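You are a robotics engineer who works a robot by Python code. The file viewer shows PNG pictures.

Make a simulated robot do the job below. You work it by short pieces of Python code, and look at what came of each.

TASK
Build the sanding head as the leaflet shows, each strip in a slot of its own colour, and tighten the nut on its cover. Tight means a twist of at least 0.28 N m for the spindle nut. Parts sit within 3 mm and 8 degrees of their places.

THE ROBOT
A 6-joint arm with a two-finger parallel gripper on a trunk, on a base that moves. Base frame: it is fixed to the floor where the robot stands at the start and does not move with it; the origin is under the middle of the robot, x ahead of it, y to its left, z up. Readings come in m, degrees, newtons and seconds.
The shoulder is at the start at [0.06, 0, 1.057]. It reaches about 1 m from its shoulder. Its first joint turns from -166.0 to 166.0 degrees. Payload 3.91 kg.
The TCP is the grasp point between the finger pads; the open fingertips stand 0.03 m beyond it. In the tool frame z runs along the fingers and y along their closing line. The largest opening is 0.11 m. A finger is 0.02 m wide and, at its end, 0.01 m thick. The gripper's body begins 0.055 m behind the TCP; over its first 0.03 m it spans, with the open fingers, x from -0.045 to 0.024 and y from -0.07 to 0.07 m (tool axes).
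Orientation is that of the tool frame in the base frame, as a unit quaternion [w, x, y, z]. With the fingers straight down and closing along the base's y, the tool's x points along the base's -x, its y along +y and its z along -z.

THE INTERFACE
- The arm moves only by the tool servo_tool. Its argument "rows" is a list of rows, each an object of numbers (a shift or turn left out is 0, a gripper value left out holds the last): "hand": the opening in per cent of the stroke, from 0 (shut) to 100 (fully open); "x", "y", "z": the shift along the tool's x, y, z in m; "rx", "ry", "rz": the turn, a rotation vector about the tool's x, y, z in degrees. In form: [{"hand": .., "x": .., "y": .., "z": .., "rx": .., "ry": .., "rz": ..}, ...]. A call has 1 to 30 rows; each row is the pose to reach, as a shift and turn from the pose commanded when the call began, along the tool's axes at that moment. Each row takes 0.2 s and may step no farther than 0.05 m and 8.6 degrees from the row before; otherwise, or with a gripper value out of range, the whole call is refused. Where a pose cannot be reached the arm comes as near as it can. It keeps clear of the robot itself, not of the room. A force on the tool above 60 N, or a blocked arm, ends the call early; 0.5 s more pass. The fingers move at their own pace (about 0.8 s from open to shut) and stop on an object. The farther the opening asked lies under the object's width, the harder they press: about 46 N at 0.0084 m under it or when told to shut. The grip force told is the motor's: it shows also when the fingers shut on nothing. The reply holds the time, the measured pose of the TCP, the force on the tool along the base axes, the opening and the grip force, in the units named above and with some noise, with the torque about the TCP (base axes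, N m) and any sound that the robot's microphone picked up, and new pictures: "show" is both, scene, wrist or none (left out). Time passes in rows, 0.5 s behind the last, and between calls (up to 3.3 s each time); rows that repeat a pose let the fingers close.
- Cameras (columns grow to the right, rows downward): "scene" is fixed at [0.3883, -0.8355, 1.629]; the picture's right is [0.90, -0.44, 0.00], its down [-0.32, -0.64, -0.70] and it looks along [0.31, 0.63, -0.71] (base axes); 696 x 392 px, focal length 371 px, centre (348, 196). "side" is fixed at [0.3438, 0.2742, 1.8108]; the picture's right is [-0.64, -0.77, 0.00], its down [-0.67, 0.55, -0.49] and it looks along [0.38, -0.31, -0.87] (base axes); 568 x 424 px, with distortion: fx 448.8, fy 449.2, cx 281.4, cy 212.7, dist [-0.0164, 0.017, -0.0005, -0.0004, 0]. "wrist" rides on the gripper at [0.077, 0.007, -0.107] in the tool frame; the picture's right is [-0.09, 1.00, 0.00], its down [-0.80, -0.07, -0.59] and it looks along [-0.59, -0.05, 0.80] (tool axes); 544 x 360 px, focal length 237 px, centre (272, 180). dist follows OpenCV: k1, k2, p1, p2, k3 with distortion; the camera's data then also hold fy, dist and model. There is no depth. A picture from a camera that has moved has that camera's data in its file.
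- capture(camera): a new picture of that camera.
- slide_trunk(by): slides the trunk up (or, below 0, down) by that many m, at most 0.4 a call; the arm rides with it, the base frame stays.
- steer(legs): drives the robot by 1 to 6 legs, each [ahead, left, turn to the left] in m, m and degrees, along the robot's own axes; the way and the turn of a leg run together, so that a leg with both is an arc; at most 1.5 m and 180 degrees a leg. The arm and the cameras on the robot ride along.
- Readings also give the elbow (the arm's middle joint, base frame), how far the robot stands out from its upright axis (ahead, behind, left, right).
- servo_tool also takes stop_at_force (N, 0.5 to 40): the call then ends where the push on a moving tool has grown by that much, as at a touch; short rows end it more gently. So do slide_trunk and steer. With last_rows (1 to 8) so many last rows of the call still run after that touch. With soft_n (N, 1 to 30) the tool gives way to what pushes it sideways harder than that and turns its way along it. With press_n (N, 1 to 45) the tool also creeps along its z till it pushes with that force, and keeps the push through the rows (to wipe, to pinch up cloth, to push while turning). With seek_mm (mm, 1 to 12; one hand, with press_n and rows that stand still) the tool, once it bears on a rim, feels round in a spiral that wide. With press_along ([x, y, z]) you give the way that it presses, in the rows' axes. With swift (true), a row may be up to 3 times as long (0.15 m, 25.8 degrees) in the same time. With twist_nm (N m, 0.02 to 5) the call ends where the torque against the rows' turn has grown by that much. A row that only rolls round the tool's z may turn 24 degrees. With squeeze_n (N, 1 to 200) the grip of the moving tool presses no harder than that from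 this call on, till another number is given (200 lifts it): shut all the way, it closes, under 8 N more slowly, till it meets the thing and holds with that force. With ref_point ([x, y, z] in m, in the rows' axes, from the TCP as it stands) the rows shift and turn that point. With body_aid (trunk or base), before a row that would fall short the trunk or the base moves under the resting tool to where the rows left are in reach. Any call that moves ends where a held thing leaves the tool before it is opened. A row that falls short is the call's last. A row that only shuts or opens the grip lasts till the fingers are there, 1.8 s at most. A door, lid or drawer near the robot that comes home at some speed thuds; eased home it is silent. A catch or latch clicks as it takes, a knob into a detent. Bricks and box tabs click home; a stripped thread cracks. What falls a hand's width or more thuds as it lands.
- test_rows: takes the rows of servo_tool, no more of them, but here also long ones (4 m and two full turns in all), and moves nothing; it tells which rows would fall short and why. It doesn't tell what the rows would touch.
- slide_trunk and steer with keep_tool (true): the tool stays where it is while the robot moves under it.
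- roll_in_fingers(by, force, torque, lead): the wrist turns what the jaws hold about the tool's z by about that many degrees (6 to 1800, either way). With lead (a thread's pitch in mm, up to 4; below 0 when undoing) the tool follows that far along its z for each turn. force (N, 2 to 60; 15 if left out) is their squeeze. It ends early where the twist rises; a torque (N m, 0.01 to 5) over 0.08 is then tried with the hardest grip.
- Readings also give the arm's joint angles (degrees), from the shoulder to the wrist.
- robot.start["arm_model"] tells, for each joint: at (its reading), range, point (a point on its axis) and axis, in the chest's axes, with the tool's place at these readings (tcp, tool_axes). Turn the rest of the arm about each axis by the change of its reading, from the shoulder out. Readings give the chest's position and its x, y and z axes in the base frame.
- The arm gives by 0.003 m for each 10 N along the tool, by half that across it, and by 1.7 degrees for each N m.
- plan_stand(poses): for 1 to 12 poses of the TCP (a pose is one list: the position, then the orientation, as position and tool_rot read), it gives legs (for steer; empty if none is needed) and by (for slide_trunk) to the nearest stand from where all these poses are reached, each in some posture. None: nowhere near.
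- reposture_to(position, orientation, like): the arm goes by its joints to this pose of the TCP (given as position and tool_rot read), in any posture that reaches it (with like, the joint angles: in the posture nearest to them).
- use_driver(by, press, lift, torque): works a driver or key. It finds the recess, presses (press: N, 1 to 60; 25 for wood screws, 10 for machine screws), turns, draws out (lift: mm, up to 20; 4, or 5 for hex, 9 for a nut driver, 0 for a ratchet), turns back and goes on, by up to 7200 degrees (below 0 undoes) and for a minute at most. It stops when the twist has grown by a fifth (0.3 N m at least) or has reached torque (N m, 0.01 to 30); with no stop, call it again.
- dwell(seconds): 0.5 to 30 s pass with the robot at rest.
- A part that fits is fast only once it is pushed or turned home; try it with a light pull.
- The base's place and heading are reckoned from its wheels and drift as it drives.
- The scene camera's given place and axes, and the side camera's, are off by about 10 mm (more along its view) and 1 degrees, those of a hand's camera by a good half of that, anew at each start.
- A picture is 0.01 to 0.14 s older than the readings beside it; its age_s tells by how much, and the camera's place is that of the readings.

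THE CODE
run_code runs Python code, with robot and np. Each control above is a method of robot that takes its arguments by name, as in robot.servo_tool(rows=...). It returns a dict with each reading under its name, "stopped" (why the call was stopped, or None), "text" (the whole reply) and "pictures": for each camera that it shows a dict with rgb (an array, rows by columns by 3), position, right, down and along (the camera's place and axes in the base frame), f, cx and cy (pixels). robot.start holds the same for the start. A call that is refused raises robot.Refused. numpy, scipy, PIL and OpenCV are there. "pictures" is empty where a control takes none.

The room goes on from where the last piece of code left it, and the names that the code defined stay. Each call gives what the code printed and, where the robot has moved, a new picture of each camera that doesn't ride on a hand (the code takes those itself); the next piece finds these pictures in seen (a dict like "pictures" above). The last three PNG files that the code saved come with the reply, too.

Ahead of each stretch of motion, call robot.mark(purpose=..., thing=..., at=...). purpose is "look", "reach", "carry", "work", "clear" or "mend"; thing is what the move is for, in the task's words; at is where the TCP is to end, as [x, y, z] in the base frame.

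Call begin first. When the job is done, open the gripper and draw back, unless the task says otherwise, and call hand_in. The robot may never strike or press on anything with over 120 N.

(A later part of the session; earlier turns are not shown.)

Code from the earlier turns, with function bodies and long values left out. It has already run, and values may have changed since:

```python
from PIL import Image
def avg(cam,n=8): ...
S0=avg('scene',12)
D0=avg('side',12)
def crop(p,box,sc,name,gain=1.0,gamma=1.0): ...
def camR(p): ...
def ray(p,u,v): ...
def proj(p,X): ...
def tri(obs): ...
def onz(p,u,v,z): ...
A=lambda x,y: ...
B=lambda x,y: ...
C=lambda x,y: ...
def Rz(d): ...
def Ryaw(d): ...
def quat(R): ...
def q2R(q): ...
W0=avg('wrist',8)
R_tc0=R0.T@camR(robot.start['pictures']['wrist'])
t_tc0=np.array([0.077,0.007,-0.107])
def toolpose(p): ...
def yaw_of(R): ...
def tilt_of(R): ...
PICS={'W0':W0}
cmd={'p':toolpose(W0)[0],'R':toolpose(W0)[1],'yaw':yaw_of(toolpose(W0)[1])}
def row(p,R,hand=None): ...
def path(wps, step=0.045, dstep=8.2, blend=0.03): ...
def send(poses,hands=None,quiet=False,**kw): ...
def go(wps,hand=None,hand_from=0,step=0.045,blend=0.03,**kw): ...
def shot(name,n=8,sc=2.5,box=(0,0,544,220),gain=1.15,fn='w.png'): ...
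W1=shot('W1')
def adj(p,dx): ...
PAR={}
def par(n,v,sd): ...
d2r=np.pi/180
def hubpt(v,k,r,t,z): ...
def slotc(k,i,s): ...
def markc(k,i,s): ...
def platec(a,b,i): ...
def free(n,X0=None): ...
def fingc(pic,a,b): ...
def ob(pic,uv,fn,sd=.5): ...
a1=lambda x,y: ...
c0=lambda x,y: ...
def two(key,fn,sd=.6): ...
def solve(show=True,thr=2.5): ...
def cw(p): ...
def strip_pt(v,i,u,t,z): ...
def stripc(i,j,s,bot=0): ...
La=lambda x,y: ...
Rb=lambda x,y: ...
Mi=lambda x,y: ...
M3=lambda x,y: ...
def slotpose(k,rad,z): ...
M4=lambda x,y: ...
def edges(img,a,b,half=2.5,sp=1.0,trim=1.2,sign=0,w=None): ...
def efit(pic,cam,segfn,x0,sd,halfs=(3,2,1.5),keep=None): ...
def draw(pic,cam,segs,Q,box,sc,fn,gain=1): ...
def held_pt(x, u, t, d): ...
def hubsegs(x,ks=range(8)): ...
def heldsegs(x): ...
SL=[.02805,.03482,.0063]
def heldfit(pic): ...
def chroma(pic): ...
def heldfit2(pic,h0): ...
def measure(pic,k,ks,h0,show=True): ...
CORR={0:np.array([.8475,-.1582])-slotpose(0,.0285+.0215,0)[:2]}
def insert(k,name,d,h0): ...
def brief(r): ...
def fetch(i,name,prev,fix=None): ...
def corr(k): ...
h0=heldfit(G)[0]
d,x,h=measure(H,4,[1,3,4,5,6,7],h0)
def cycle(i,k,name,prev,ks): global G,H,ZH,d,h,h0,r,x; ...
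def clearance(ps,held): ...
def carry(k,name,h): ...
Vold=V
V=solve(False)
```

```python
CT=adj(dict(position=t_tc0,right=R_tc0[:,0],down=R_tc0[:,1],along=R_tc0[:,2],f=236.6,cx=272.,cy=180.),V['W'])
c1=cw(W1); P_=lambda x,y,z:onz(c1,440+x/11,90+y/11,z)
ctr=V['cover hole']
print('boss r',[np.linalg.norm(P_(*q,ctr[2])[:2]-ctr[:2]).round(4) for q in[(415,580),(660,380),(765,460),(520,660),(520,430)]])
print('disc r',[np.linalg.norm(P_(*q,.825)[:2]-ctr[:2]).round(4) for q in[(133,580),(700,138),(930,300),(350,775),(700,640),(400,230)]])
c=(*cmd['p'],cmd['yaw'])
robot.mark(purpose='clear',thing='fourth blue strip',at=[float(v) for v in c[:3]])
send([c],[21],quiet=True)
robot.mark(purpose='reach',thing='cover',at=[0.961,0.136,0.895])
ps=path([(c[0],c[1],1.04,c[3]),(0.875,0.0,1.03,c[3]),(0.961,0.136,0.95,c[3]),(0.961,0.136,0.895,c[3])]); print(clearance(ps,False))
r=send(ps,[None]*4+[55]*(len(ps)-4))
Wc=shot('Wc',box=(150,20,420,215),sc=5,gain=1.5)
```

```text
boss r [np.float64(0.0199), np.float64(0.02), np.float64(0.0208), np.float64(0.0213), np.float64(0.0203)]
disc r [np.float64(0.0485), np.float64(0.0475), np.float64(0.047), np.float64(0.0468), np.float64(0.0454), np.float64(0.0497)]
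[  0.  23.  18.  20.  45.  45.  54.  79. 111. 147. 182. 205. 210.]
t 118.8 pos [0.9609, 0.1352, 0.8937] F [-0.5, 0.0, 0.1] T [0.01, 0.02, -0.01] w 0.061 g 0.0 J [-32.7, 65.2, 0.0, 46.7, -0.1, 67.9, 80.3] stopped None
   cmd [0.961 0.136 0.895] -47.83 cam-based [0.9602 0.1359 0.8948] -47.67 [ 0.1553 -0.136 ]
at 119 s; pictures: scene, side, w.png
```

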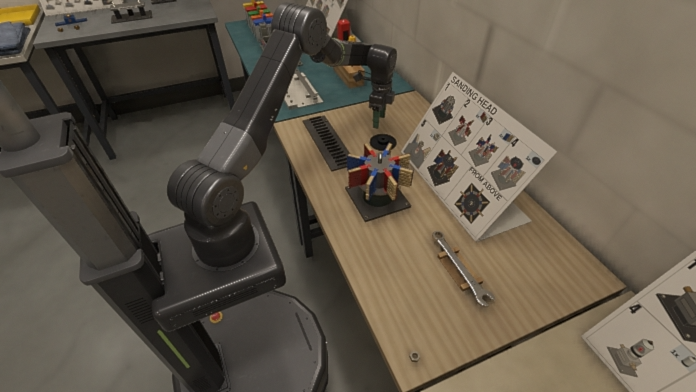

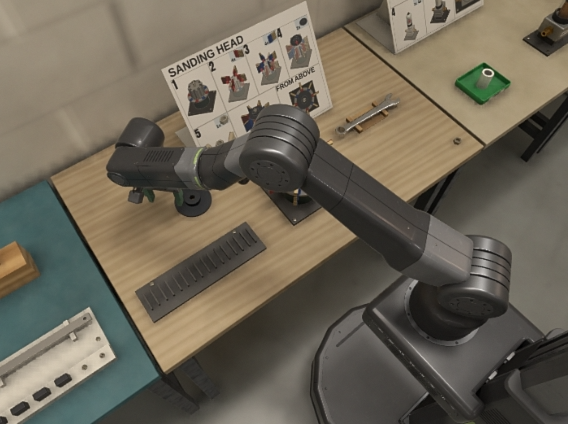

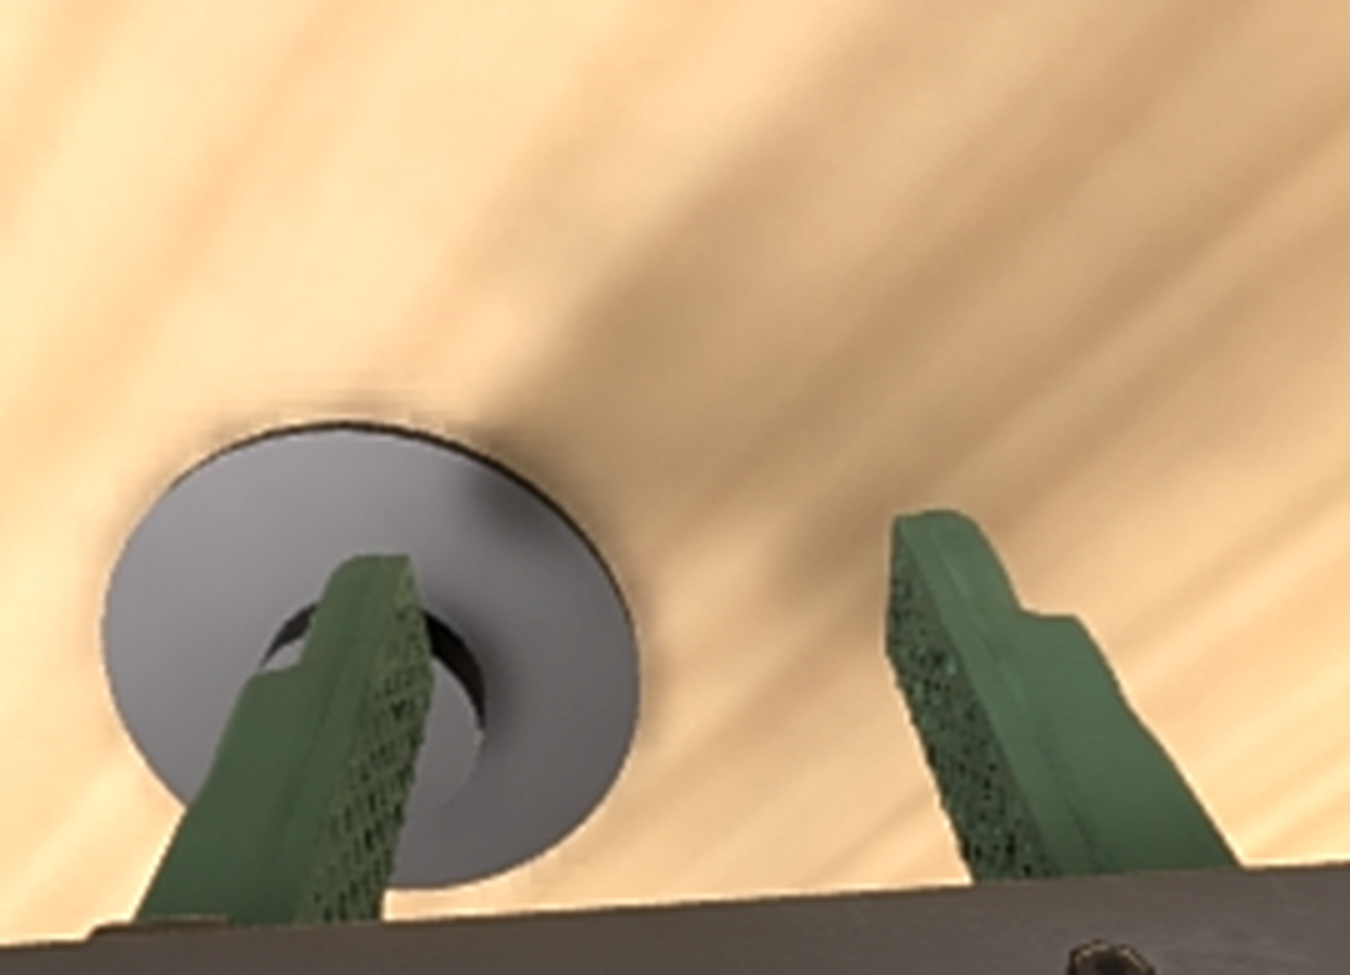

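```python
print(r['text'])
def circ(cx,cy,z,rad,a0=0,a1=360,n=24,sign=0):
    a=np.radians(np.linspace(a0,a1,n+1)); k=1/(1-(a[1]-a[0])**2/12)
    P=np.c_[cx+k*rad*np.cos(a),cy+k*rad*np.sin(a),np.full(n+1,z)]
    return [(P[i],P[i+1],sign) for i in range(n)]
cc=cw(Wc); print(onz(cc,150+370/5,20+680/5,.825))
Sc=avg('scene',8); Dc=avg('side',8)
g0=onz(cc,150+370/5,20+680/5,.825)
for nm,p,cam in(('W',Wc,cc),('S',Sc,adj(Sc,V['S'])),('D',Dc,adj(Dc,V['D']))):
    xx,Q,e=efit(p,cam,lambda x:circ(*x,n=24 if nm=='W' else 12),[g0[0],g0[1],.8235,.047],[.01,.01,.00002,.002],halfs=(5,3,2,1.5)); print(nm,xx,len(Q),e)
    if nm=='W': draw(p,cam,circ(*xx)+circ(xx[0],xx[1],.8364,.02)+circ(xx[0],xx[1],.825,.02),Q,(160,90,290,210),9,'a.png',1.5); XC=xx; g0=xx
xx,Q,e=efit(W1,cw(W1),lambda x:circ(*x),[.96,.136,.8235,.047],[.01,.01,.00002,.002],halfs=(5,3,2,1.5)); print('before',xx,e)
crop(Sc,(330,80,470,230),7,'b.png',1.3); crop(Dc,(90,100,270,240),6,'c.png',1.3)
```

```text
t: 118.8
position: [0.9609, 0.1352, 0.8937]
tool_rot: [0.001, 0.405, 0.914, -0.001]
wrist_force: [-0.5, 0.0, 0.1]
torque: [0.01, 0.02, -0.01]
gripper_width: 0.061
grip_force: 0.0
joint angles: [-32.7, 65.2, 0.0, 46.7, -0.1, 67.9, 80.3]
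elbow: [0.6577, 0.0182, 1.2802]
joints allow a turn about the tool's z of: [90.0, -250.0]
trunk travel left (down, up): [-0.472, 0.068]
robot x, y, heading: [0.2911, -0.1848, -0.1]
stands out: [0.731, 0.28, 0.425, 0.28]
chest position: [0.2886, -0.1797, 1.0566]
chest axes: [[1.0, -0.0017, -0.0017], [0.0017, 1.0, -0.0013], [0.0017, 0.0013, 1.0]]
[0.9435 0.0771 0.825 ]
W [0.9456 0.0754 0.8235 0.0485] 239 0.32155085692572616
S [0.9428 0.0723 0.8235 0.0483] 48 0.11959918226679964
D [0.9427 0.076  0.8235 0.0479] 78 0.15243165191489538
before [0.9595 0.1344 0.8235 0.0492] 0.2567820398540681
at 119 s; pictures: a.png, b.png, c.png
```

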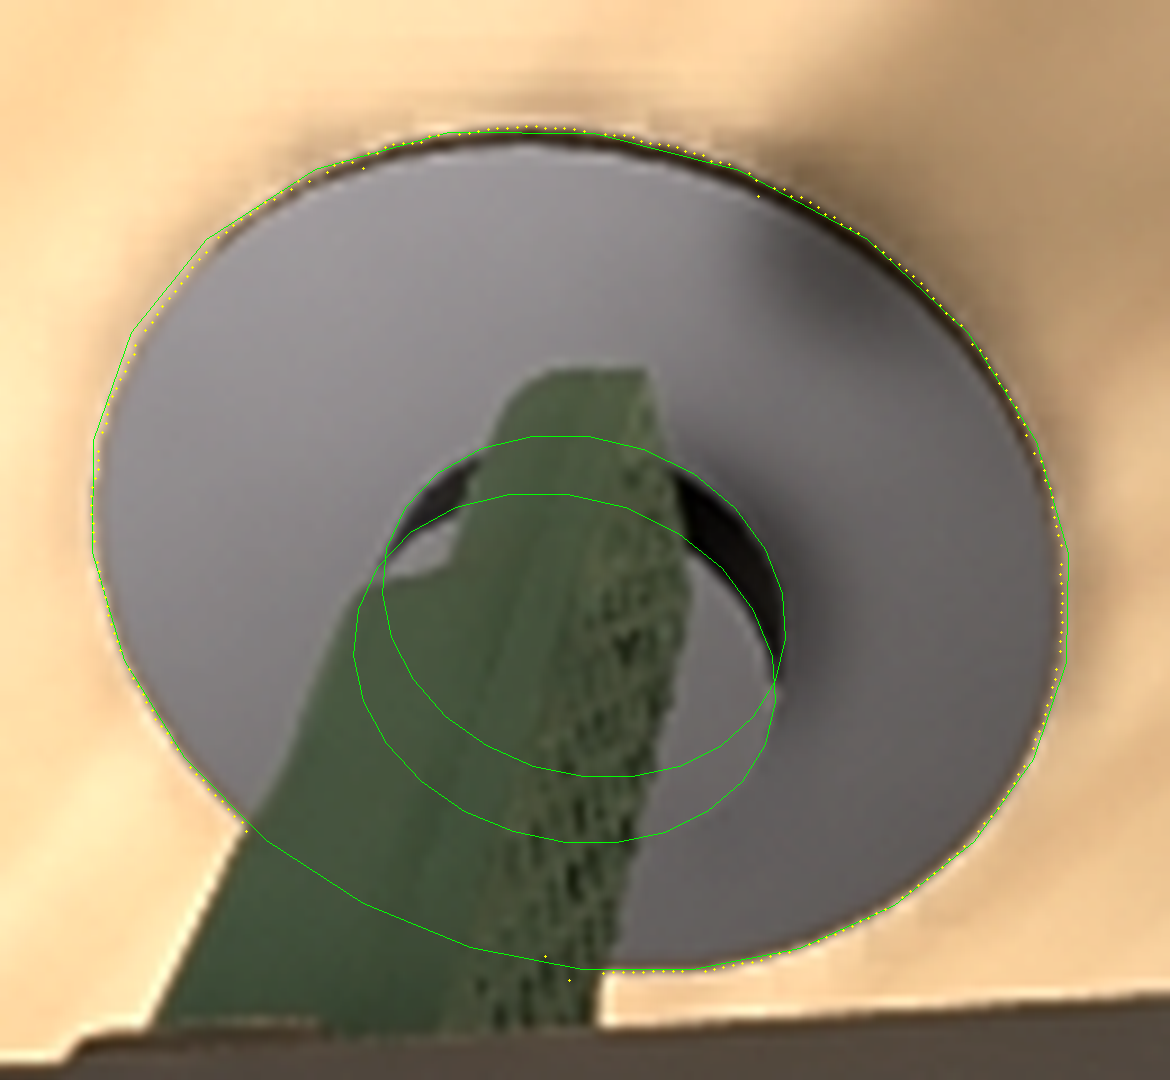

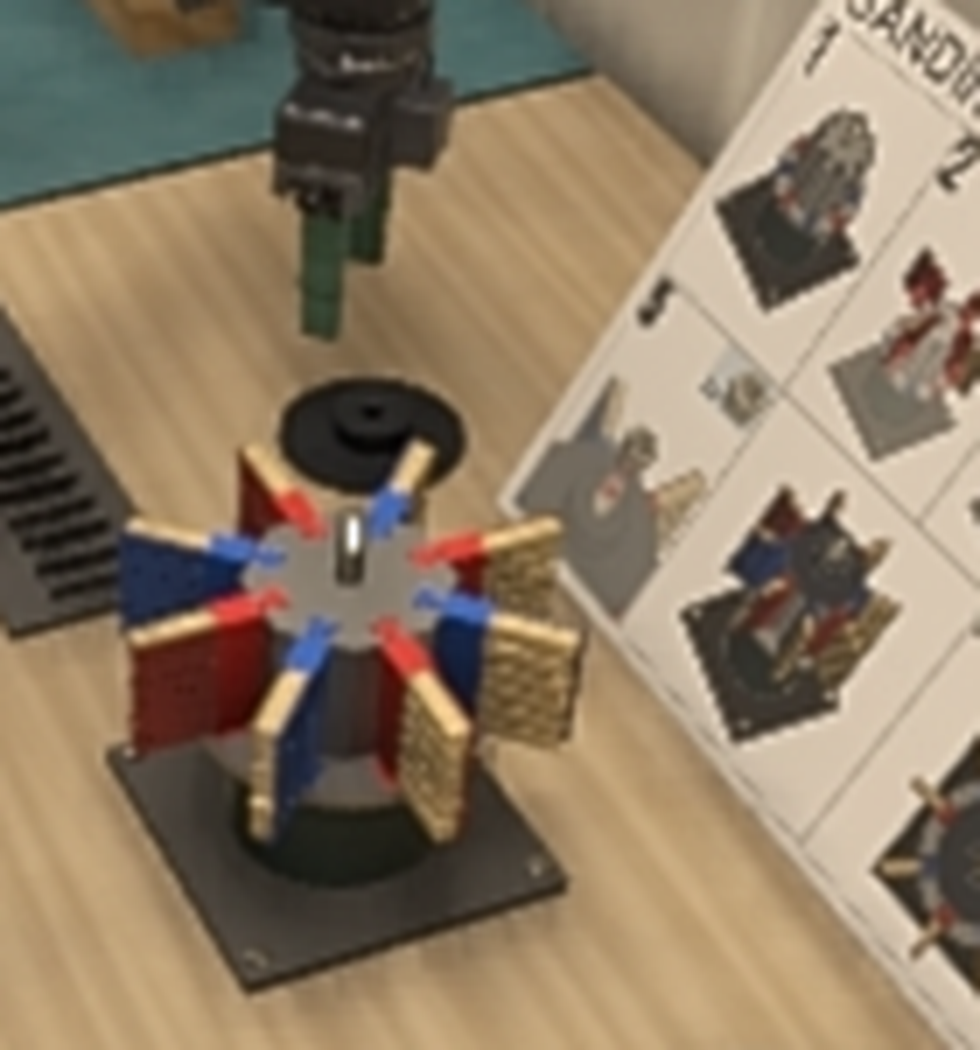

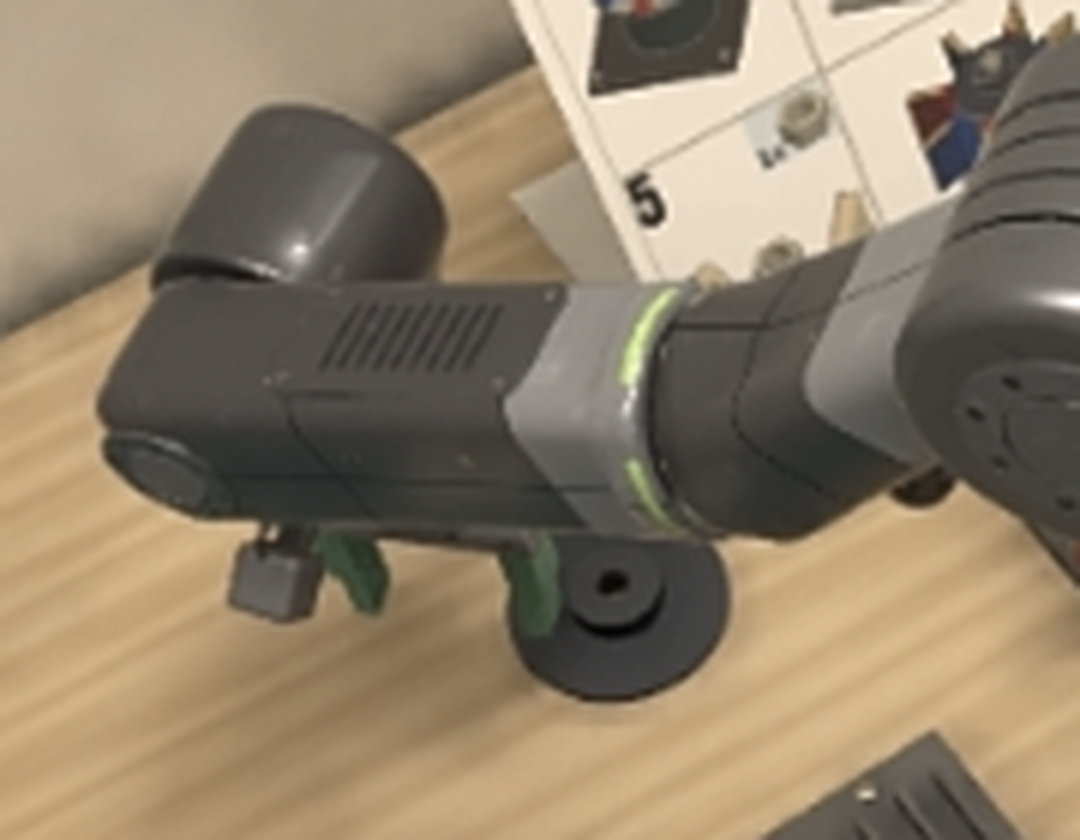

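```python
robot.mark(purpose='reach',thing='cover',at=[0.946,0.0752,0.858])
y=cmd['yaw']
r=go([(0.946,0.0752,0.89,y),(0.946,0.0752,0.863,y)],step=.025,blend=.015)
Wc2=shot('Wc2',box=(170,60,400,215),sc=6,gain=1.5)
```

```text
t 120.3 pos [0.9457, 0.0745, 0.8628] F [-0.6, -0.1, 0.0] T [0.04, 0.0, -0.01] w 0.061 g 0.0 J [-28.9, 63.2, 0.0, 57.4, -0.1, 59.2, 76.5] stopped None
   cmd [0.946  0.0752 0.863 ] -47.83 cam-based [0.944  0.0746 0.8628] -47.75 [ 0.0469 -0.0767]
at 120 s; pictures: scene, side, w.png
```

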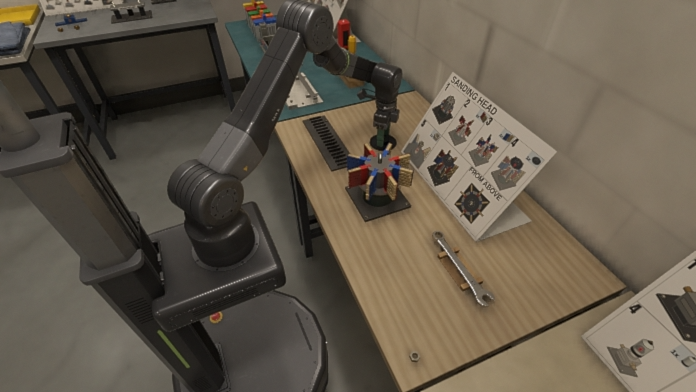

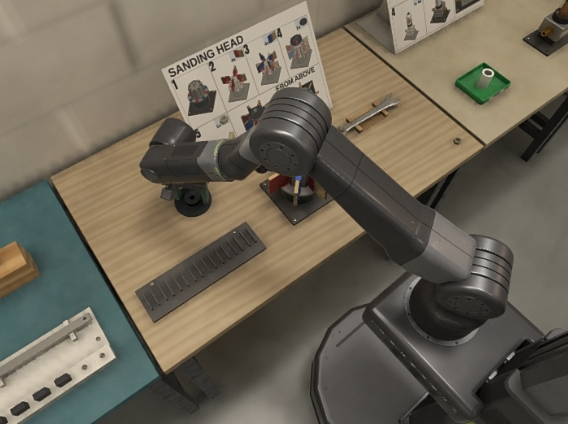

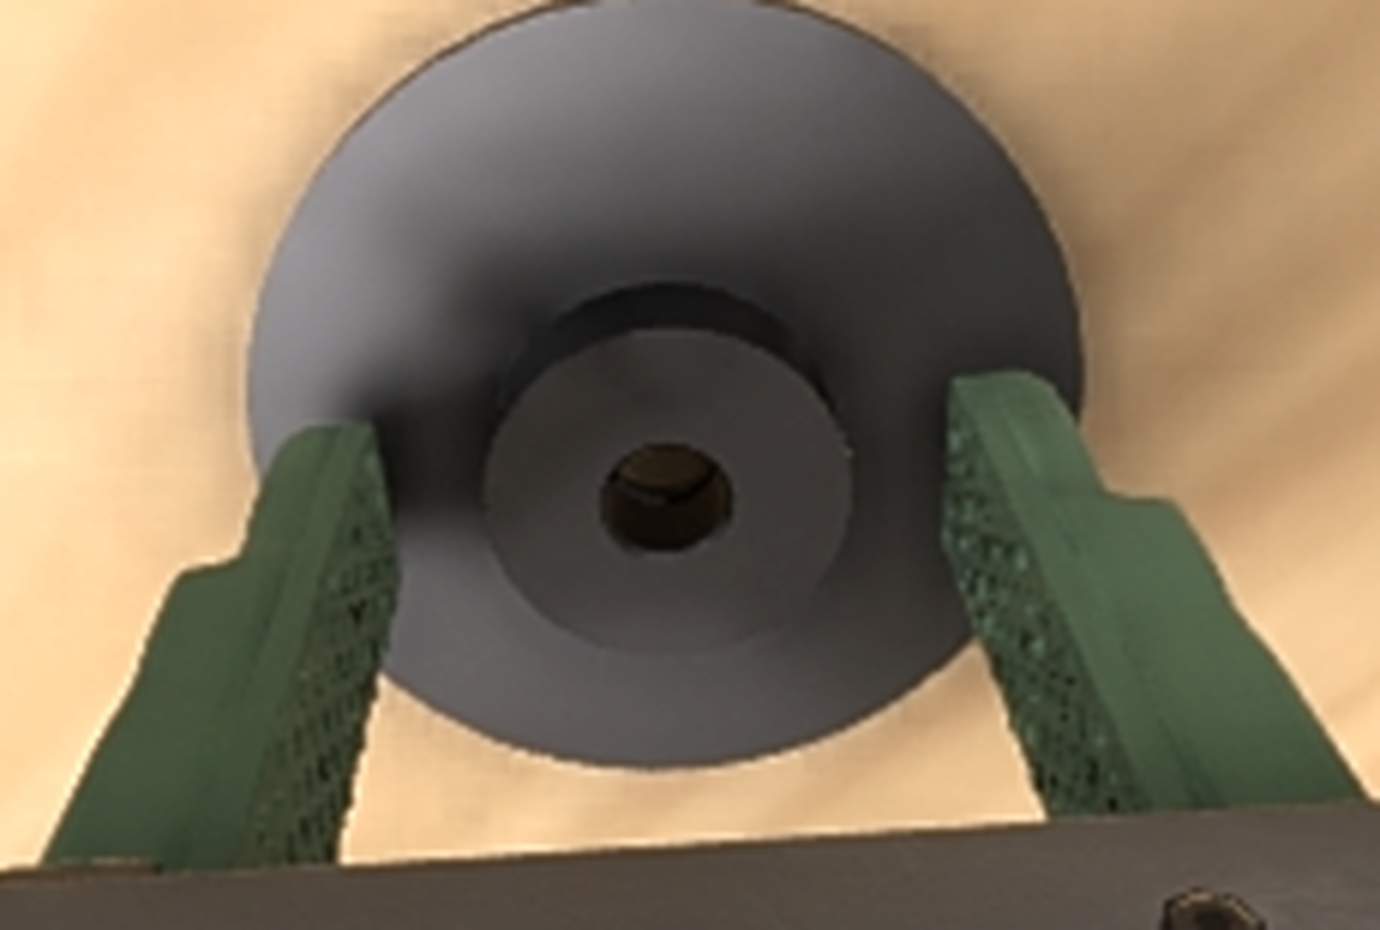

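```python
def bright(p,g=3): return {'rgb':p['rgb'].astype(float)*g}
def covsegs(x):  # tool frame: cx,cy,z boss top,z disc top,disc r,hole r
    return circ(x[0],x[1],x[2],.02,-100,100,14)+circ(x[0],x[1],x[2],x[5],n=12)+circ(x[0],x[1],x[3],.02,-50,50,8)+circ(x[0],x[1],x[3],x[4],135,225,14)+circ(x[0],x[1],x[3],x[4],45,72,6)+circ(x[0],x[1],x[3],x[4],-72,-45,6)
xc,Q,e=efit(bright(Wc2),CT,covsegs,[0,0,.026,.037,.048,.007],[.003,.003,.003,.003,.002,.001],halfs=(4,3,2,1.5)); print(xc*1000,len(Q),e)
draw(Wc2,CT,covsegs(xc),Q,(200,50,370,200),7,'a.png',2)
```

```text
[-0.7979  0.0538 26.3805 39.4152 48.1835  7.2235] 273 0.11893584409526659
at 120 s; pictures: a.png
```

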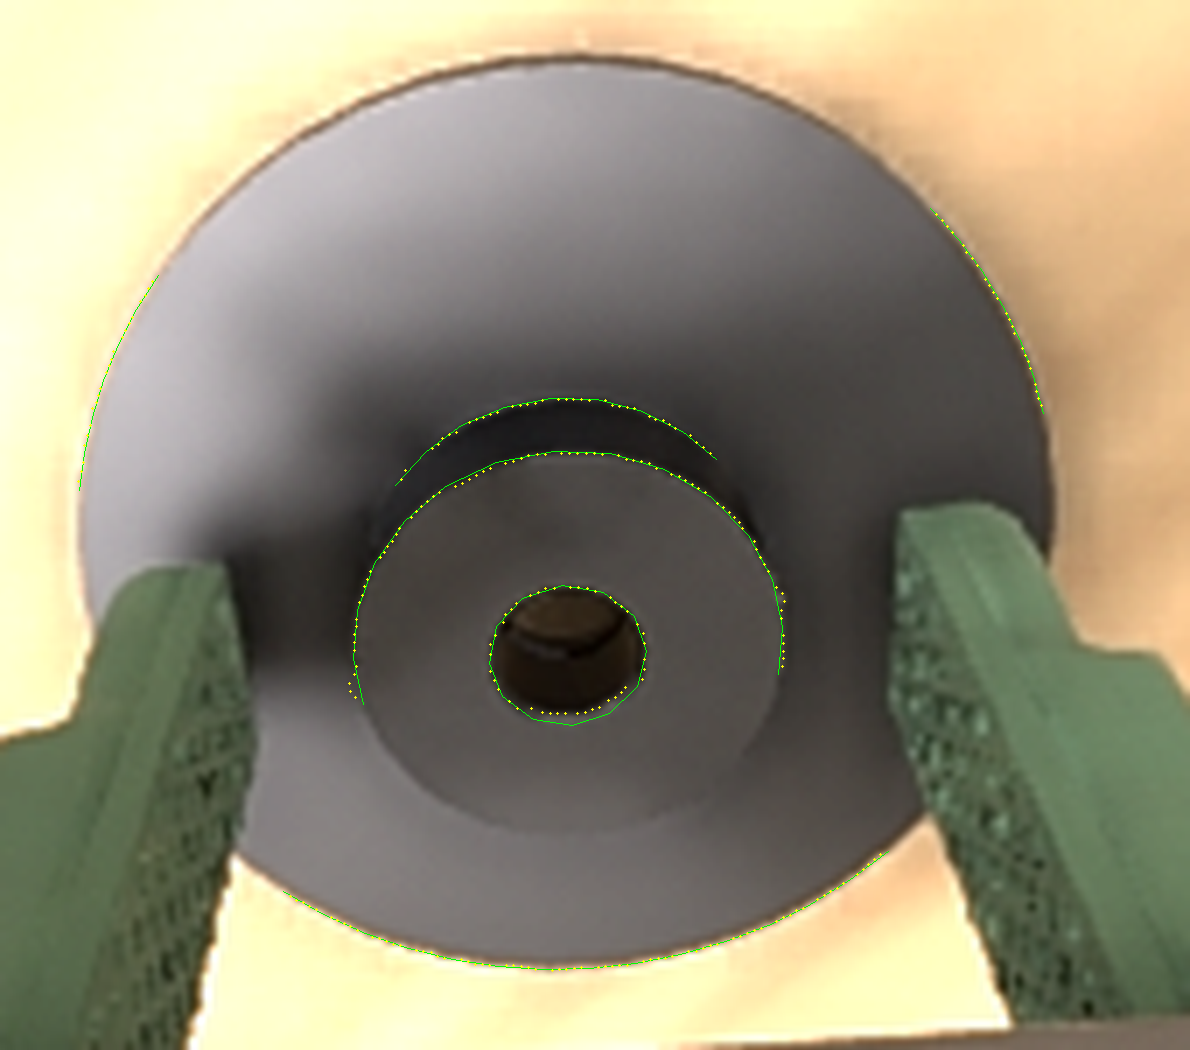

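```python
p=cmd['p']+cmd['R']@[-.0008,0,.007]; q=(*p,cmd['yaw'])
r=send([q,q,q],[None,None,0])
Wc3=shot('Wc3',box=(170,40,400,215),sc=5,gain=1.5)
def covsegs(x):
    return circ(x[0],x[1],x[2],.02,-55,55,8)+circ(x[0],x[1],x[2],.0072,-90,90,6)+circ(x[0],x[1],x[2]+.013,.02,-45,45,8)+circ(x[0],x[1],x[2]+.013,.0482,165,195,6)+circ(x[0],x[1],x[2]+.013,.0482,55,95,6)+circ(x[0],x[1],x[2]+.013,.0482,-95,-55,6)
xc,Q,e=efit(bright(Wc3),CT,covsegs,[0,0,.0194],[.003,.003,.003],halfs=(4,3,2,1.5)); print(xc*1000,len(Q),e)
draw(Wc3,CT,covsegs(xc),Q,(190,50,380,210),6,'w.png',2)
```

```text
t 121.7 pos [0.9475, 0.0741, 0.8558] F [-0.8, 0.1, 0.5] T [0.06, 0.02, 0.04] w 0.0385 g 46.2 J [-28.8, 63.9, 0.0, 57.1, -0.1, 59.0, 76.4] stopped None
    {'mean force': [0.04, 0.24, 0.09]}
   cmd [0.9465 0.0746 0.856 ] -47.83 cam-based [0.9451 0.0754 0.8564] -47.67 [-0.0317 -0.2149]
[ 0.0615 -0.0044 19.5524] 196 0.10623871922564276
at 122 s; pictures: scene, side, w.png
```

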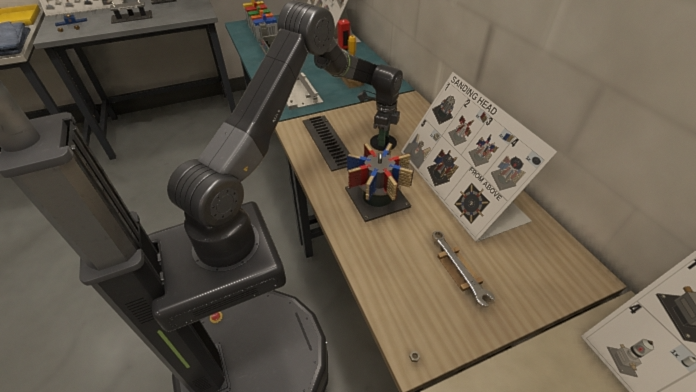

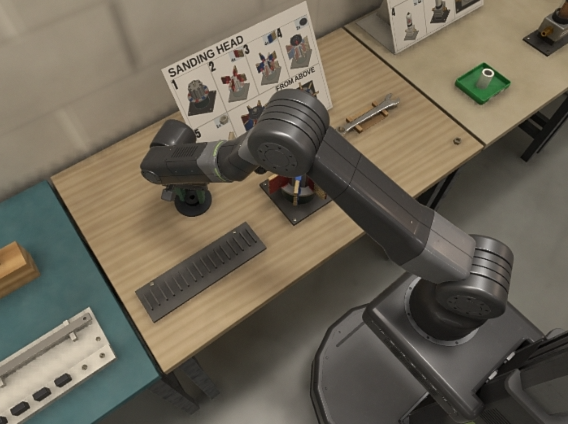

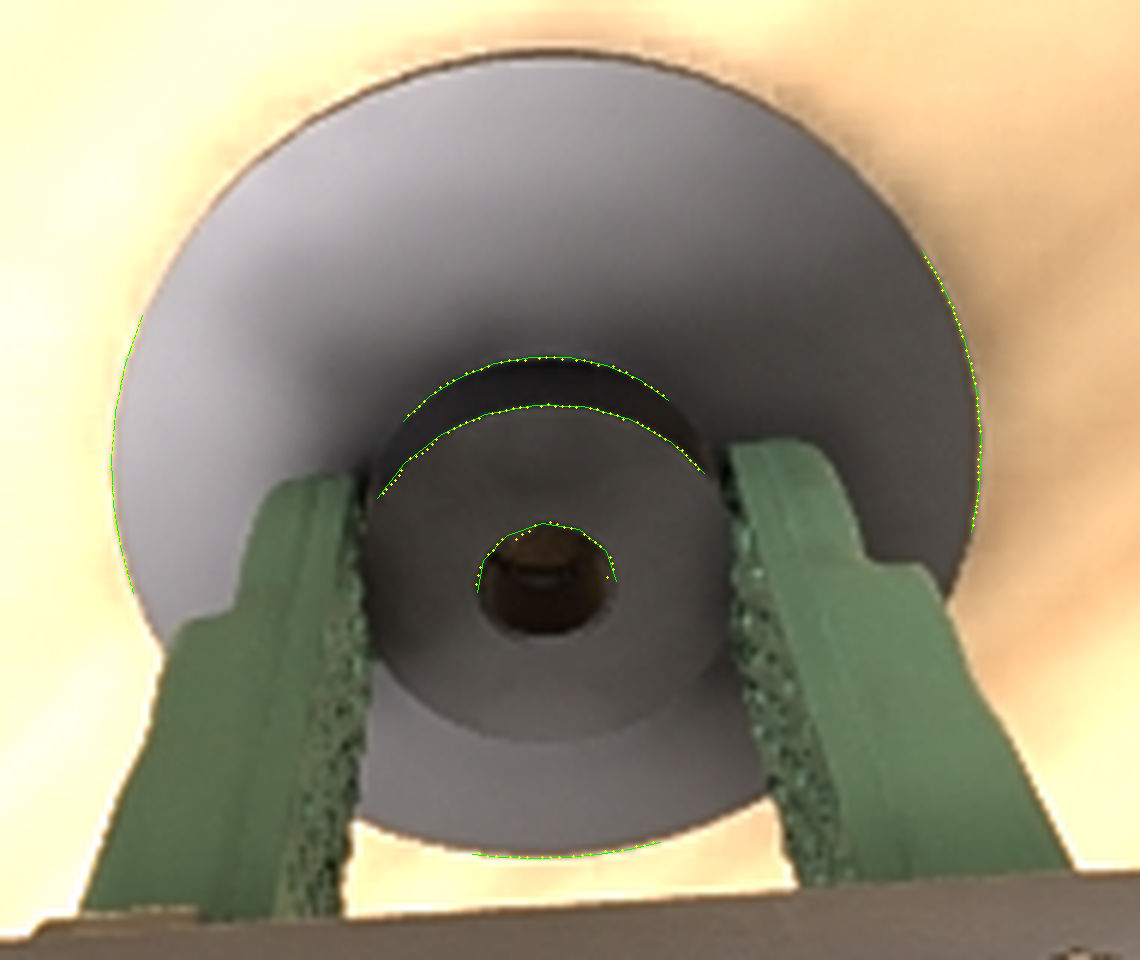

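```python
y=cmd['yaw']
robot.mark(purpose='carry',thing='cover',at=[0.7959,-0.1562,0.995])
r=go([(cmd['p'][0],cmd['p'][1],0.96,y),(0.885,-0.02,1.055,y),(0.7959,-0.1562,1.055,y),(0.7959,-0.1562,1.034,y)],blend=.04)
Wc4=shot('Wc4',box=(110,0,450,215),sc=4,gain=1.3)
xc,Q,e=efit(bright(Wc4),CT,covsegs,[0,0,.0194],[.003,.003,.003],halfs=(4,3,2,1.5)); print(xc*1000,len(Q),e)
crop(avg('scene',8),(335,110,425,215),9,'b.png',1.4)
```

```text
t 124.9 pos [0.7946, -0.1569, 1.0335] F [-0.2, -0.1, -1.5] T [0.0, 0.01, 0.01] w 0.0385 g 45.8 J [-11.5, 27.7, 0.0, 92.0, -0.1, 60.4, 59.1] stopped None
   cmd [ 0.7959 -0.1562  1.034 ] -47.83 cam-based [ 0.7951 -0.1561  1.0336] -47.6 [-0.0307 -0.346 ]
[ 0.0497 -0.0491 19.5886] 196 0.13446499706385012
at 125 s; pictures: scene, side, w.png, b.png
```

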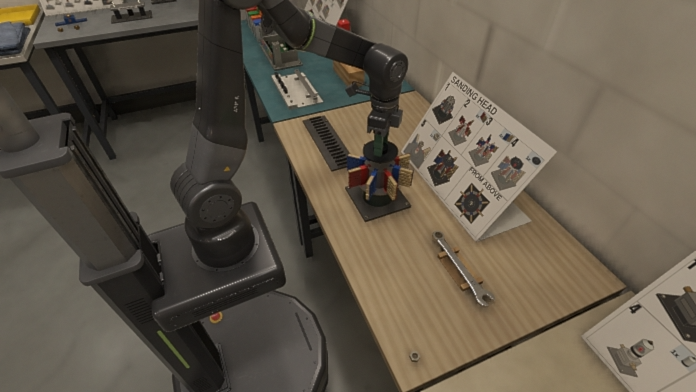

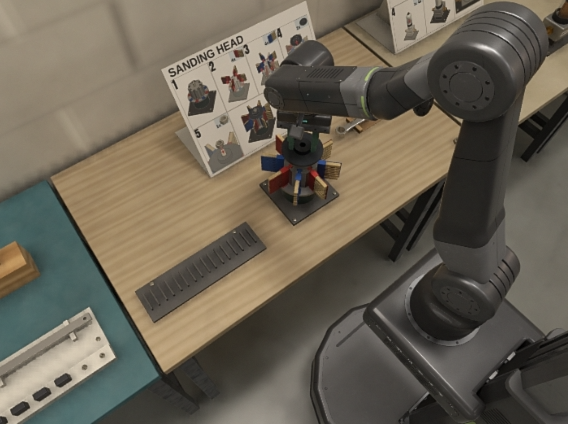

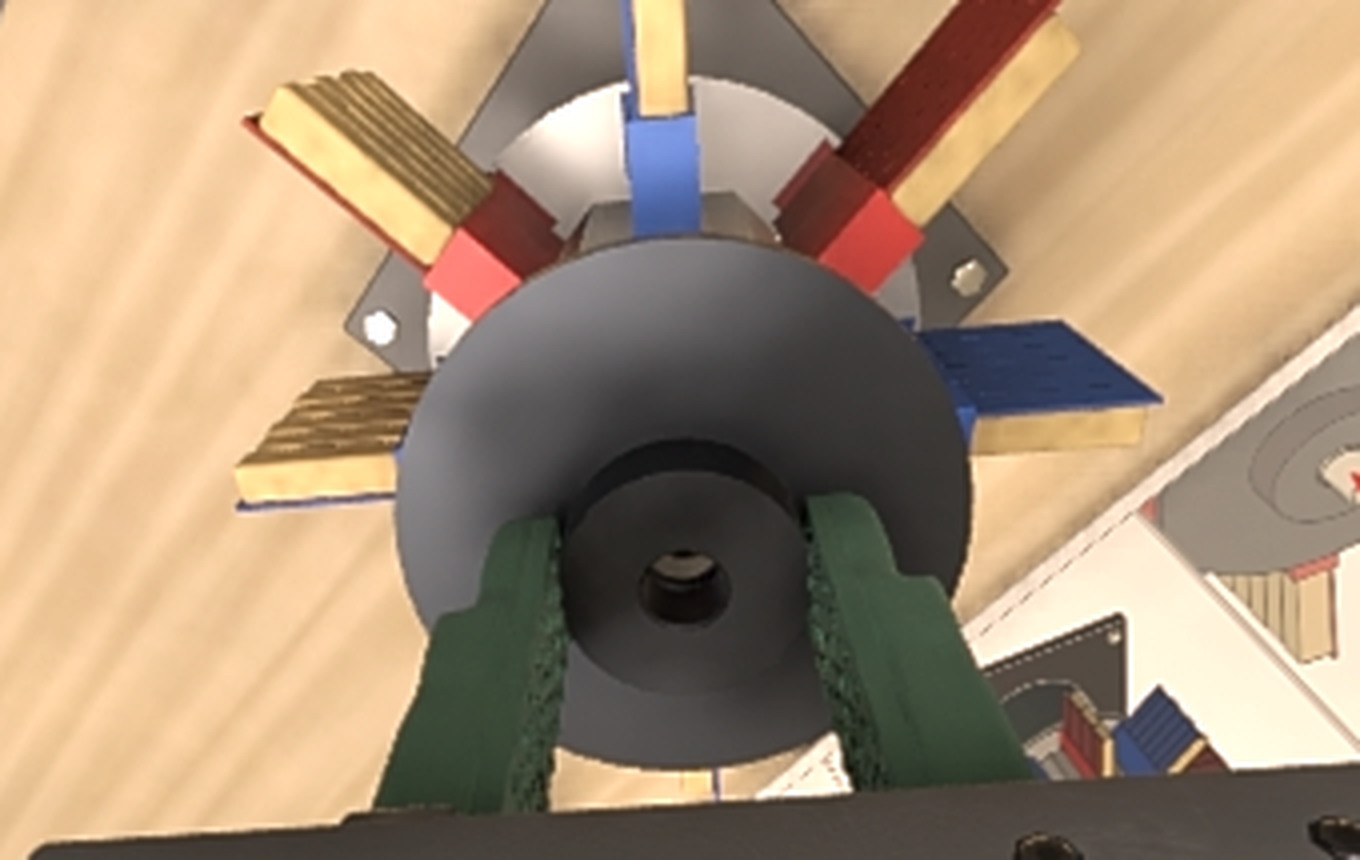

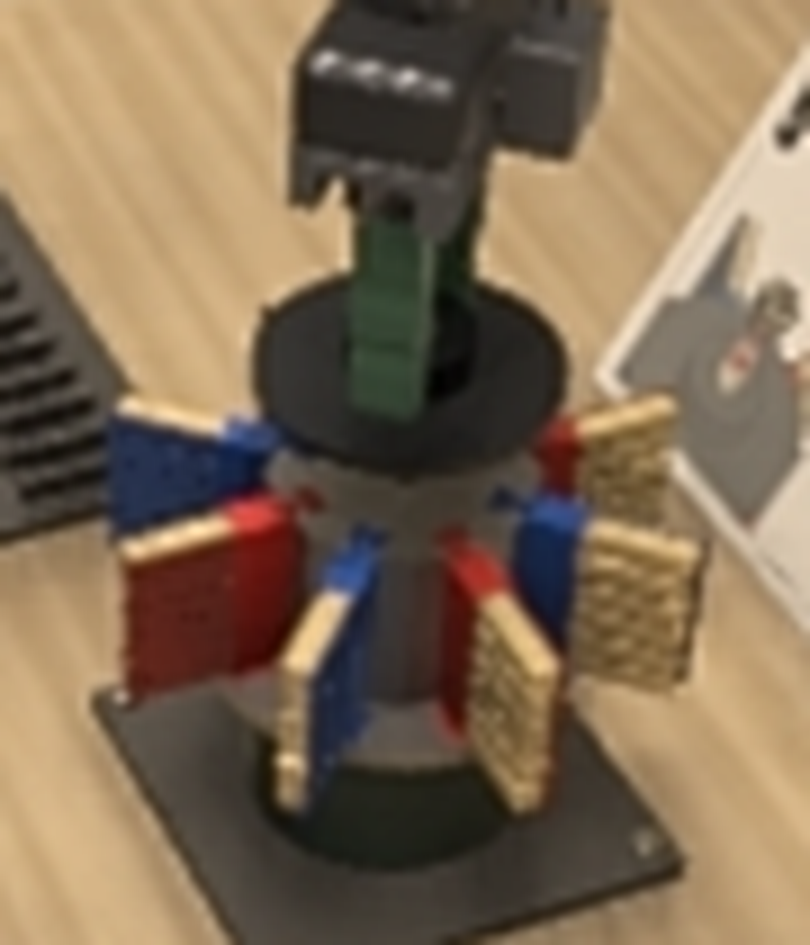

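```python
def spinesegs(x,ks=(2,3,4),r0=.047):
    v={'hub':x[:3]}; S=[]
    for k in ks:
        c=lambda r,t:hubpt(v,k,r,t,x[3]-.001)
        S+=[(c(r0,-.006),c(.0582,-.006)),(c(.0582,-.006),c(.0582,.006)),(c(.0582,.006),c(r0,.006))]
    return S
def platesegs(x):
    v={'hub':x[:3]}; z=x[3]-(V['ztop'][0]-V['zpl'][0]); c=lambda a,b:hubpt(v,0,a,b,z)
    return [(c(-.075,.025),c(-.075,.065)),(c(-.065,.075),c(-.025,.075)),(c(.045,.075),c(.075,.075)),(c(.075,.075),c(.075,.05)),(c(-.075,-.045),c(-.075,-.075)),(c(-.075,-.075),c(-.055,-.075))]
tp,tR=toolpose(Wc4); hole=tp+tR@[xc[0],xc[1],.0355]
for f in(spinesegs,platesegs):
    xx,Q,e=efit(Wc4,cw(Wc4),f,[*V['hub'],V['ztop'][0]],[.003,.003,.2,.0007],halfs=(3,2,1.5)); print(xx,len(Q),e,'hub-hole mm',(xx[:2]-hole[:2])*1000)
print(hole,V['hub'])
```

```text
[ 0.7948 -0.1551 -2.8087  0.962 ] 142 0.19647963578476046 hub-hole mm [-0.1555  1.212 ]
[ 0.7948 -0.1568 -2.789   0.9598] 86 0.08560054586100918 hub-hole mm [-0.182  -0.4936]
[ 0.795  -0.1563  0.9981] [ 0.795  -0.1565 -2.866 ]
at 125 s; pictures: none, as the robot has not moved
```

```python
p=cmd['p']+[-.0001,0,0]; y=cmd['yaw']
robot.mark(purpose='carry',thing='cover',at=[float(p[0]),float(p[1]),0.995])
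r=send([(p[0],p[1],z,y) for z in [1.032,1.029,1.026,1.022,1.012,1.002,0.999,0.996,0.994,0.992,0.990]],stop_at_force=6)
if r['stopped']: cmd['p'][2]=(r['tp'][2]+r['position'][2])/2+.0003
Wc5=shot('Wc5',box=(110,0,450,215),sc=4,gain=1.3)
xc5,Q,e=efit(bright(Wc5),CT,covsegs,[0,0,.0194],[.003,.003,.003],halfs=(4,3,2,1.5)); print(xc5*1000,len(Q),e)
crop(avg('scene',8),(335,110,425,215),9,'b.png',1.4)
```

```text
t 127.9 pos [0.7958, -0.1556, 0.9957] F [-0.1, -2.4, -1.4] T [-0.01, -0.08, 0.0] w 0.0385 g 45.9 J [-11.6, 31.1, 0.0, 94.3, -0.2, 54.6, 59.3] stopped stopped in row 10: the force on the tool changed by as much as was asked; the commanded pose now lies on the row's line, as far along as the tool got
   cmd [ 0.7958 -0.1562  0.99  ] -47.83 cam-based [ 0.7953 -0.1558  0.9958] -47.68 [ 0.0904 -0.2034]
[ 0.1581 -0.0212 19.3198] 196 0.14153656570706877
at 128 s; pictures: scene, side, w.png, b.png
```

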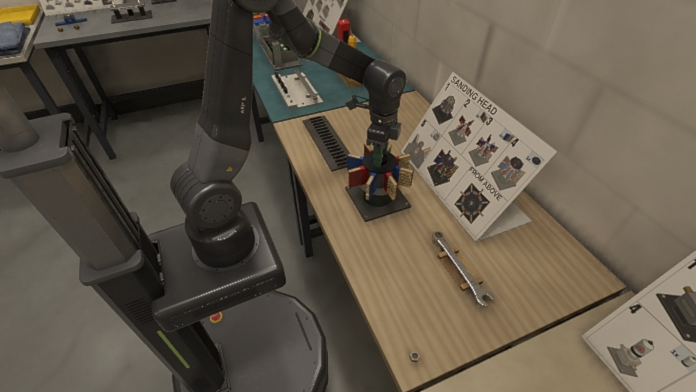

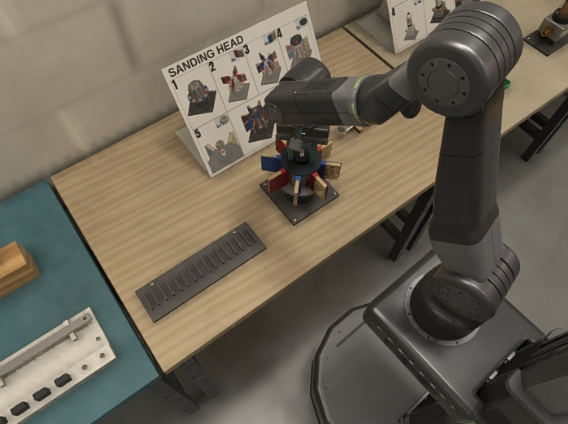

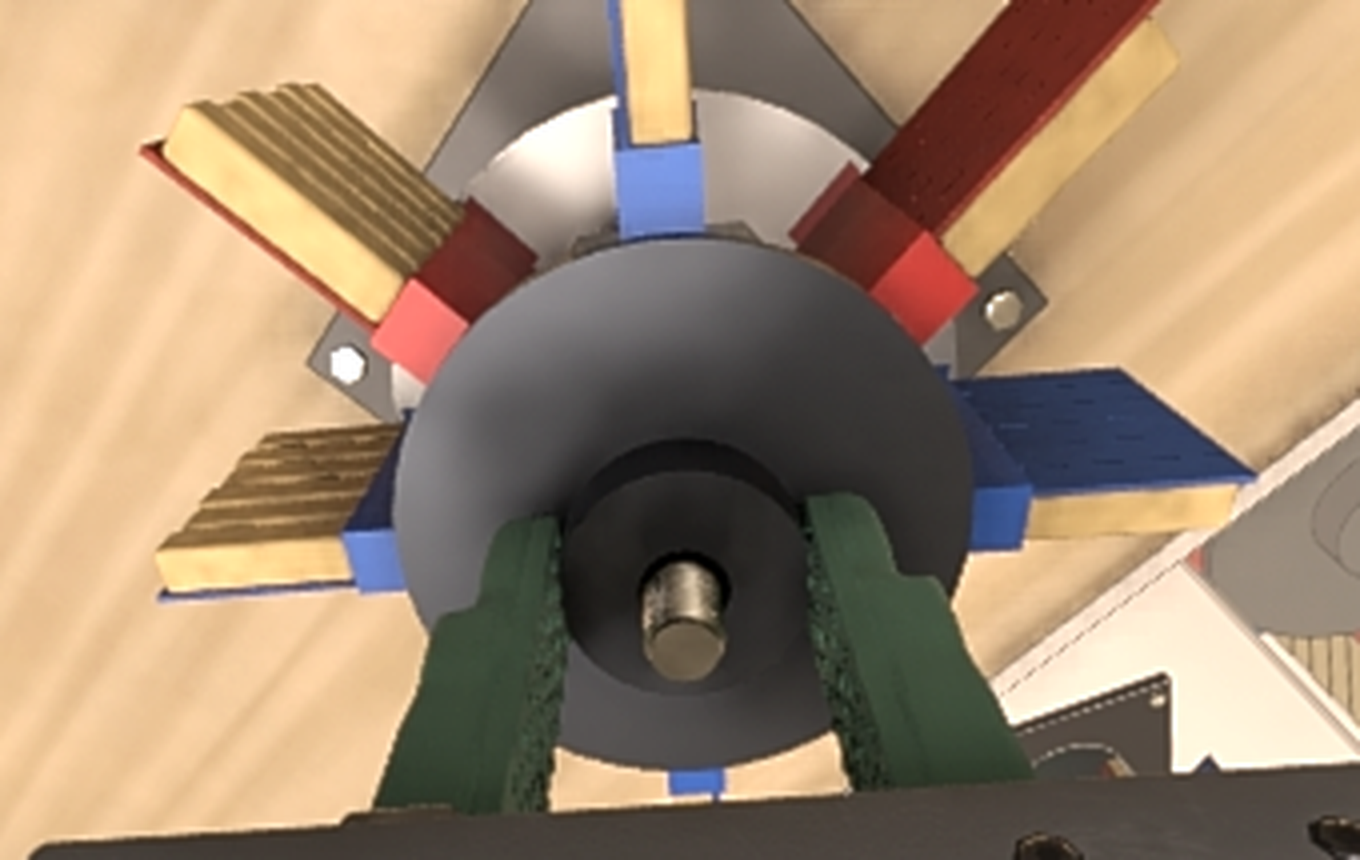

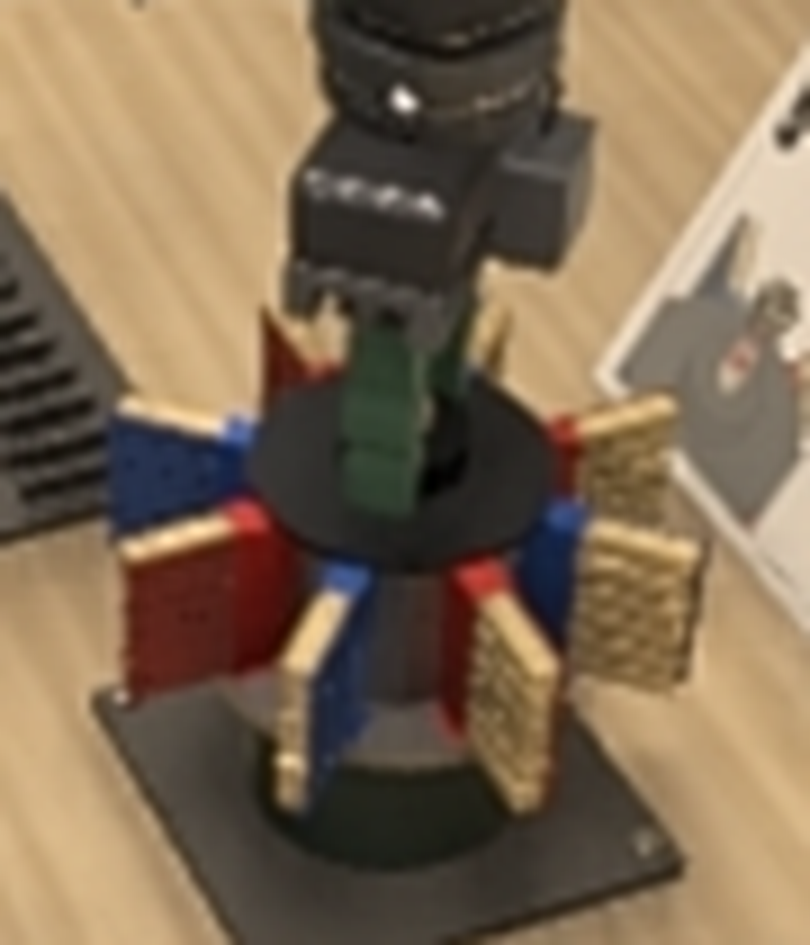

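```python
def hexa(cx,cy,z,af,ang,sign=0):  # ang: direction of a corner
    a=np.radians(ang+60*np.arange(7)); P=np.c_[cx+af/3**.5*np.cos(a),cy+af/3**.5*np.sin(a),np.full(7,z)]
    return [(P[i],P[i+1],sign) for i in range(6)]
g0=onz(cw(W0),208/2.5,23/2.5,.830)
for a0 in(0,20,40):
    xx,Q,e=efit(W0,cw(W0),lambda x:hexa(*x),[g0[0],g0[1],.830,.019,a0],[.003,.003,.00002,.001,20],halfs=(3,2,1.5)); print(xx,len(Q),e)
draw(W0,cw(W0),hexa(*xx),Q,(60,0,115,35),16,'a.png')
Sn=avg('scene',8); Dn=avg('side',8)
im=Image.new('RGB',(1200,600))
for j,(p,b) in enumerate([(S0,(400,342,430,372)),(Sn,(400,342,430,372)),(D0,(442,126,472,156)),(Dn,(442,126,472,156))]): im.paste(Image.fromarray(p['rgb']).crop(b).resize((300,300),Image.LANCZOS),(300*j,0))
im.crop((0,0,1200,300)).save('b.png')
xs,Q,e=efit(Wc5,CT,lambda x:circ(*x,a0=90,a1=270,n=5),[0,0,.0032,.0055],[.003,.003,.0003,.001],halfs=(3,2,1.5)); print('spindle top in tool',xs*1000,e,cmd['p'])
```

```text
[ 0.6383 -0.6037  0.83    0.0155 21.9911] 42 0.25751507195770323
[ 0.6381 -0.6063  0.83    0.0197 27.8258] 51 0.1298413311287259
[ 0.6381 -0.6063  0.83    0.0197 27.9141] 51 0.12489212237629799
spindle top in tool [-0.3985 -0.4423  3.1974  5.503 ] 0.14729610034281138 [ 0.7958 -0.1562  0.996 ]
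at 128 s; pictures: a.png, b.png
```

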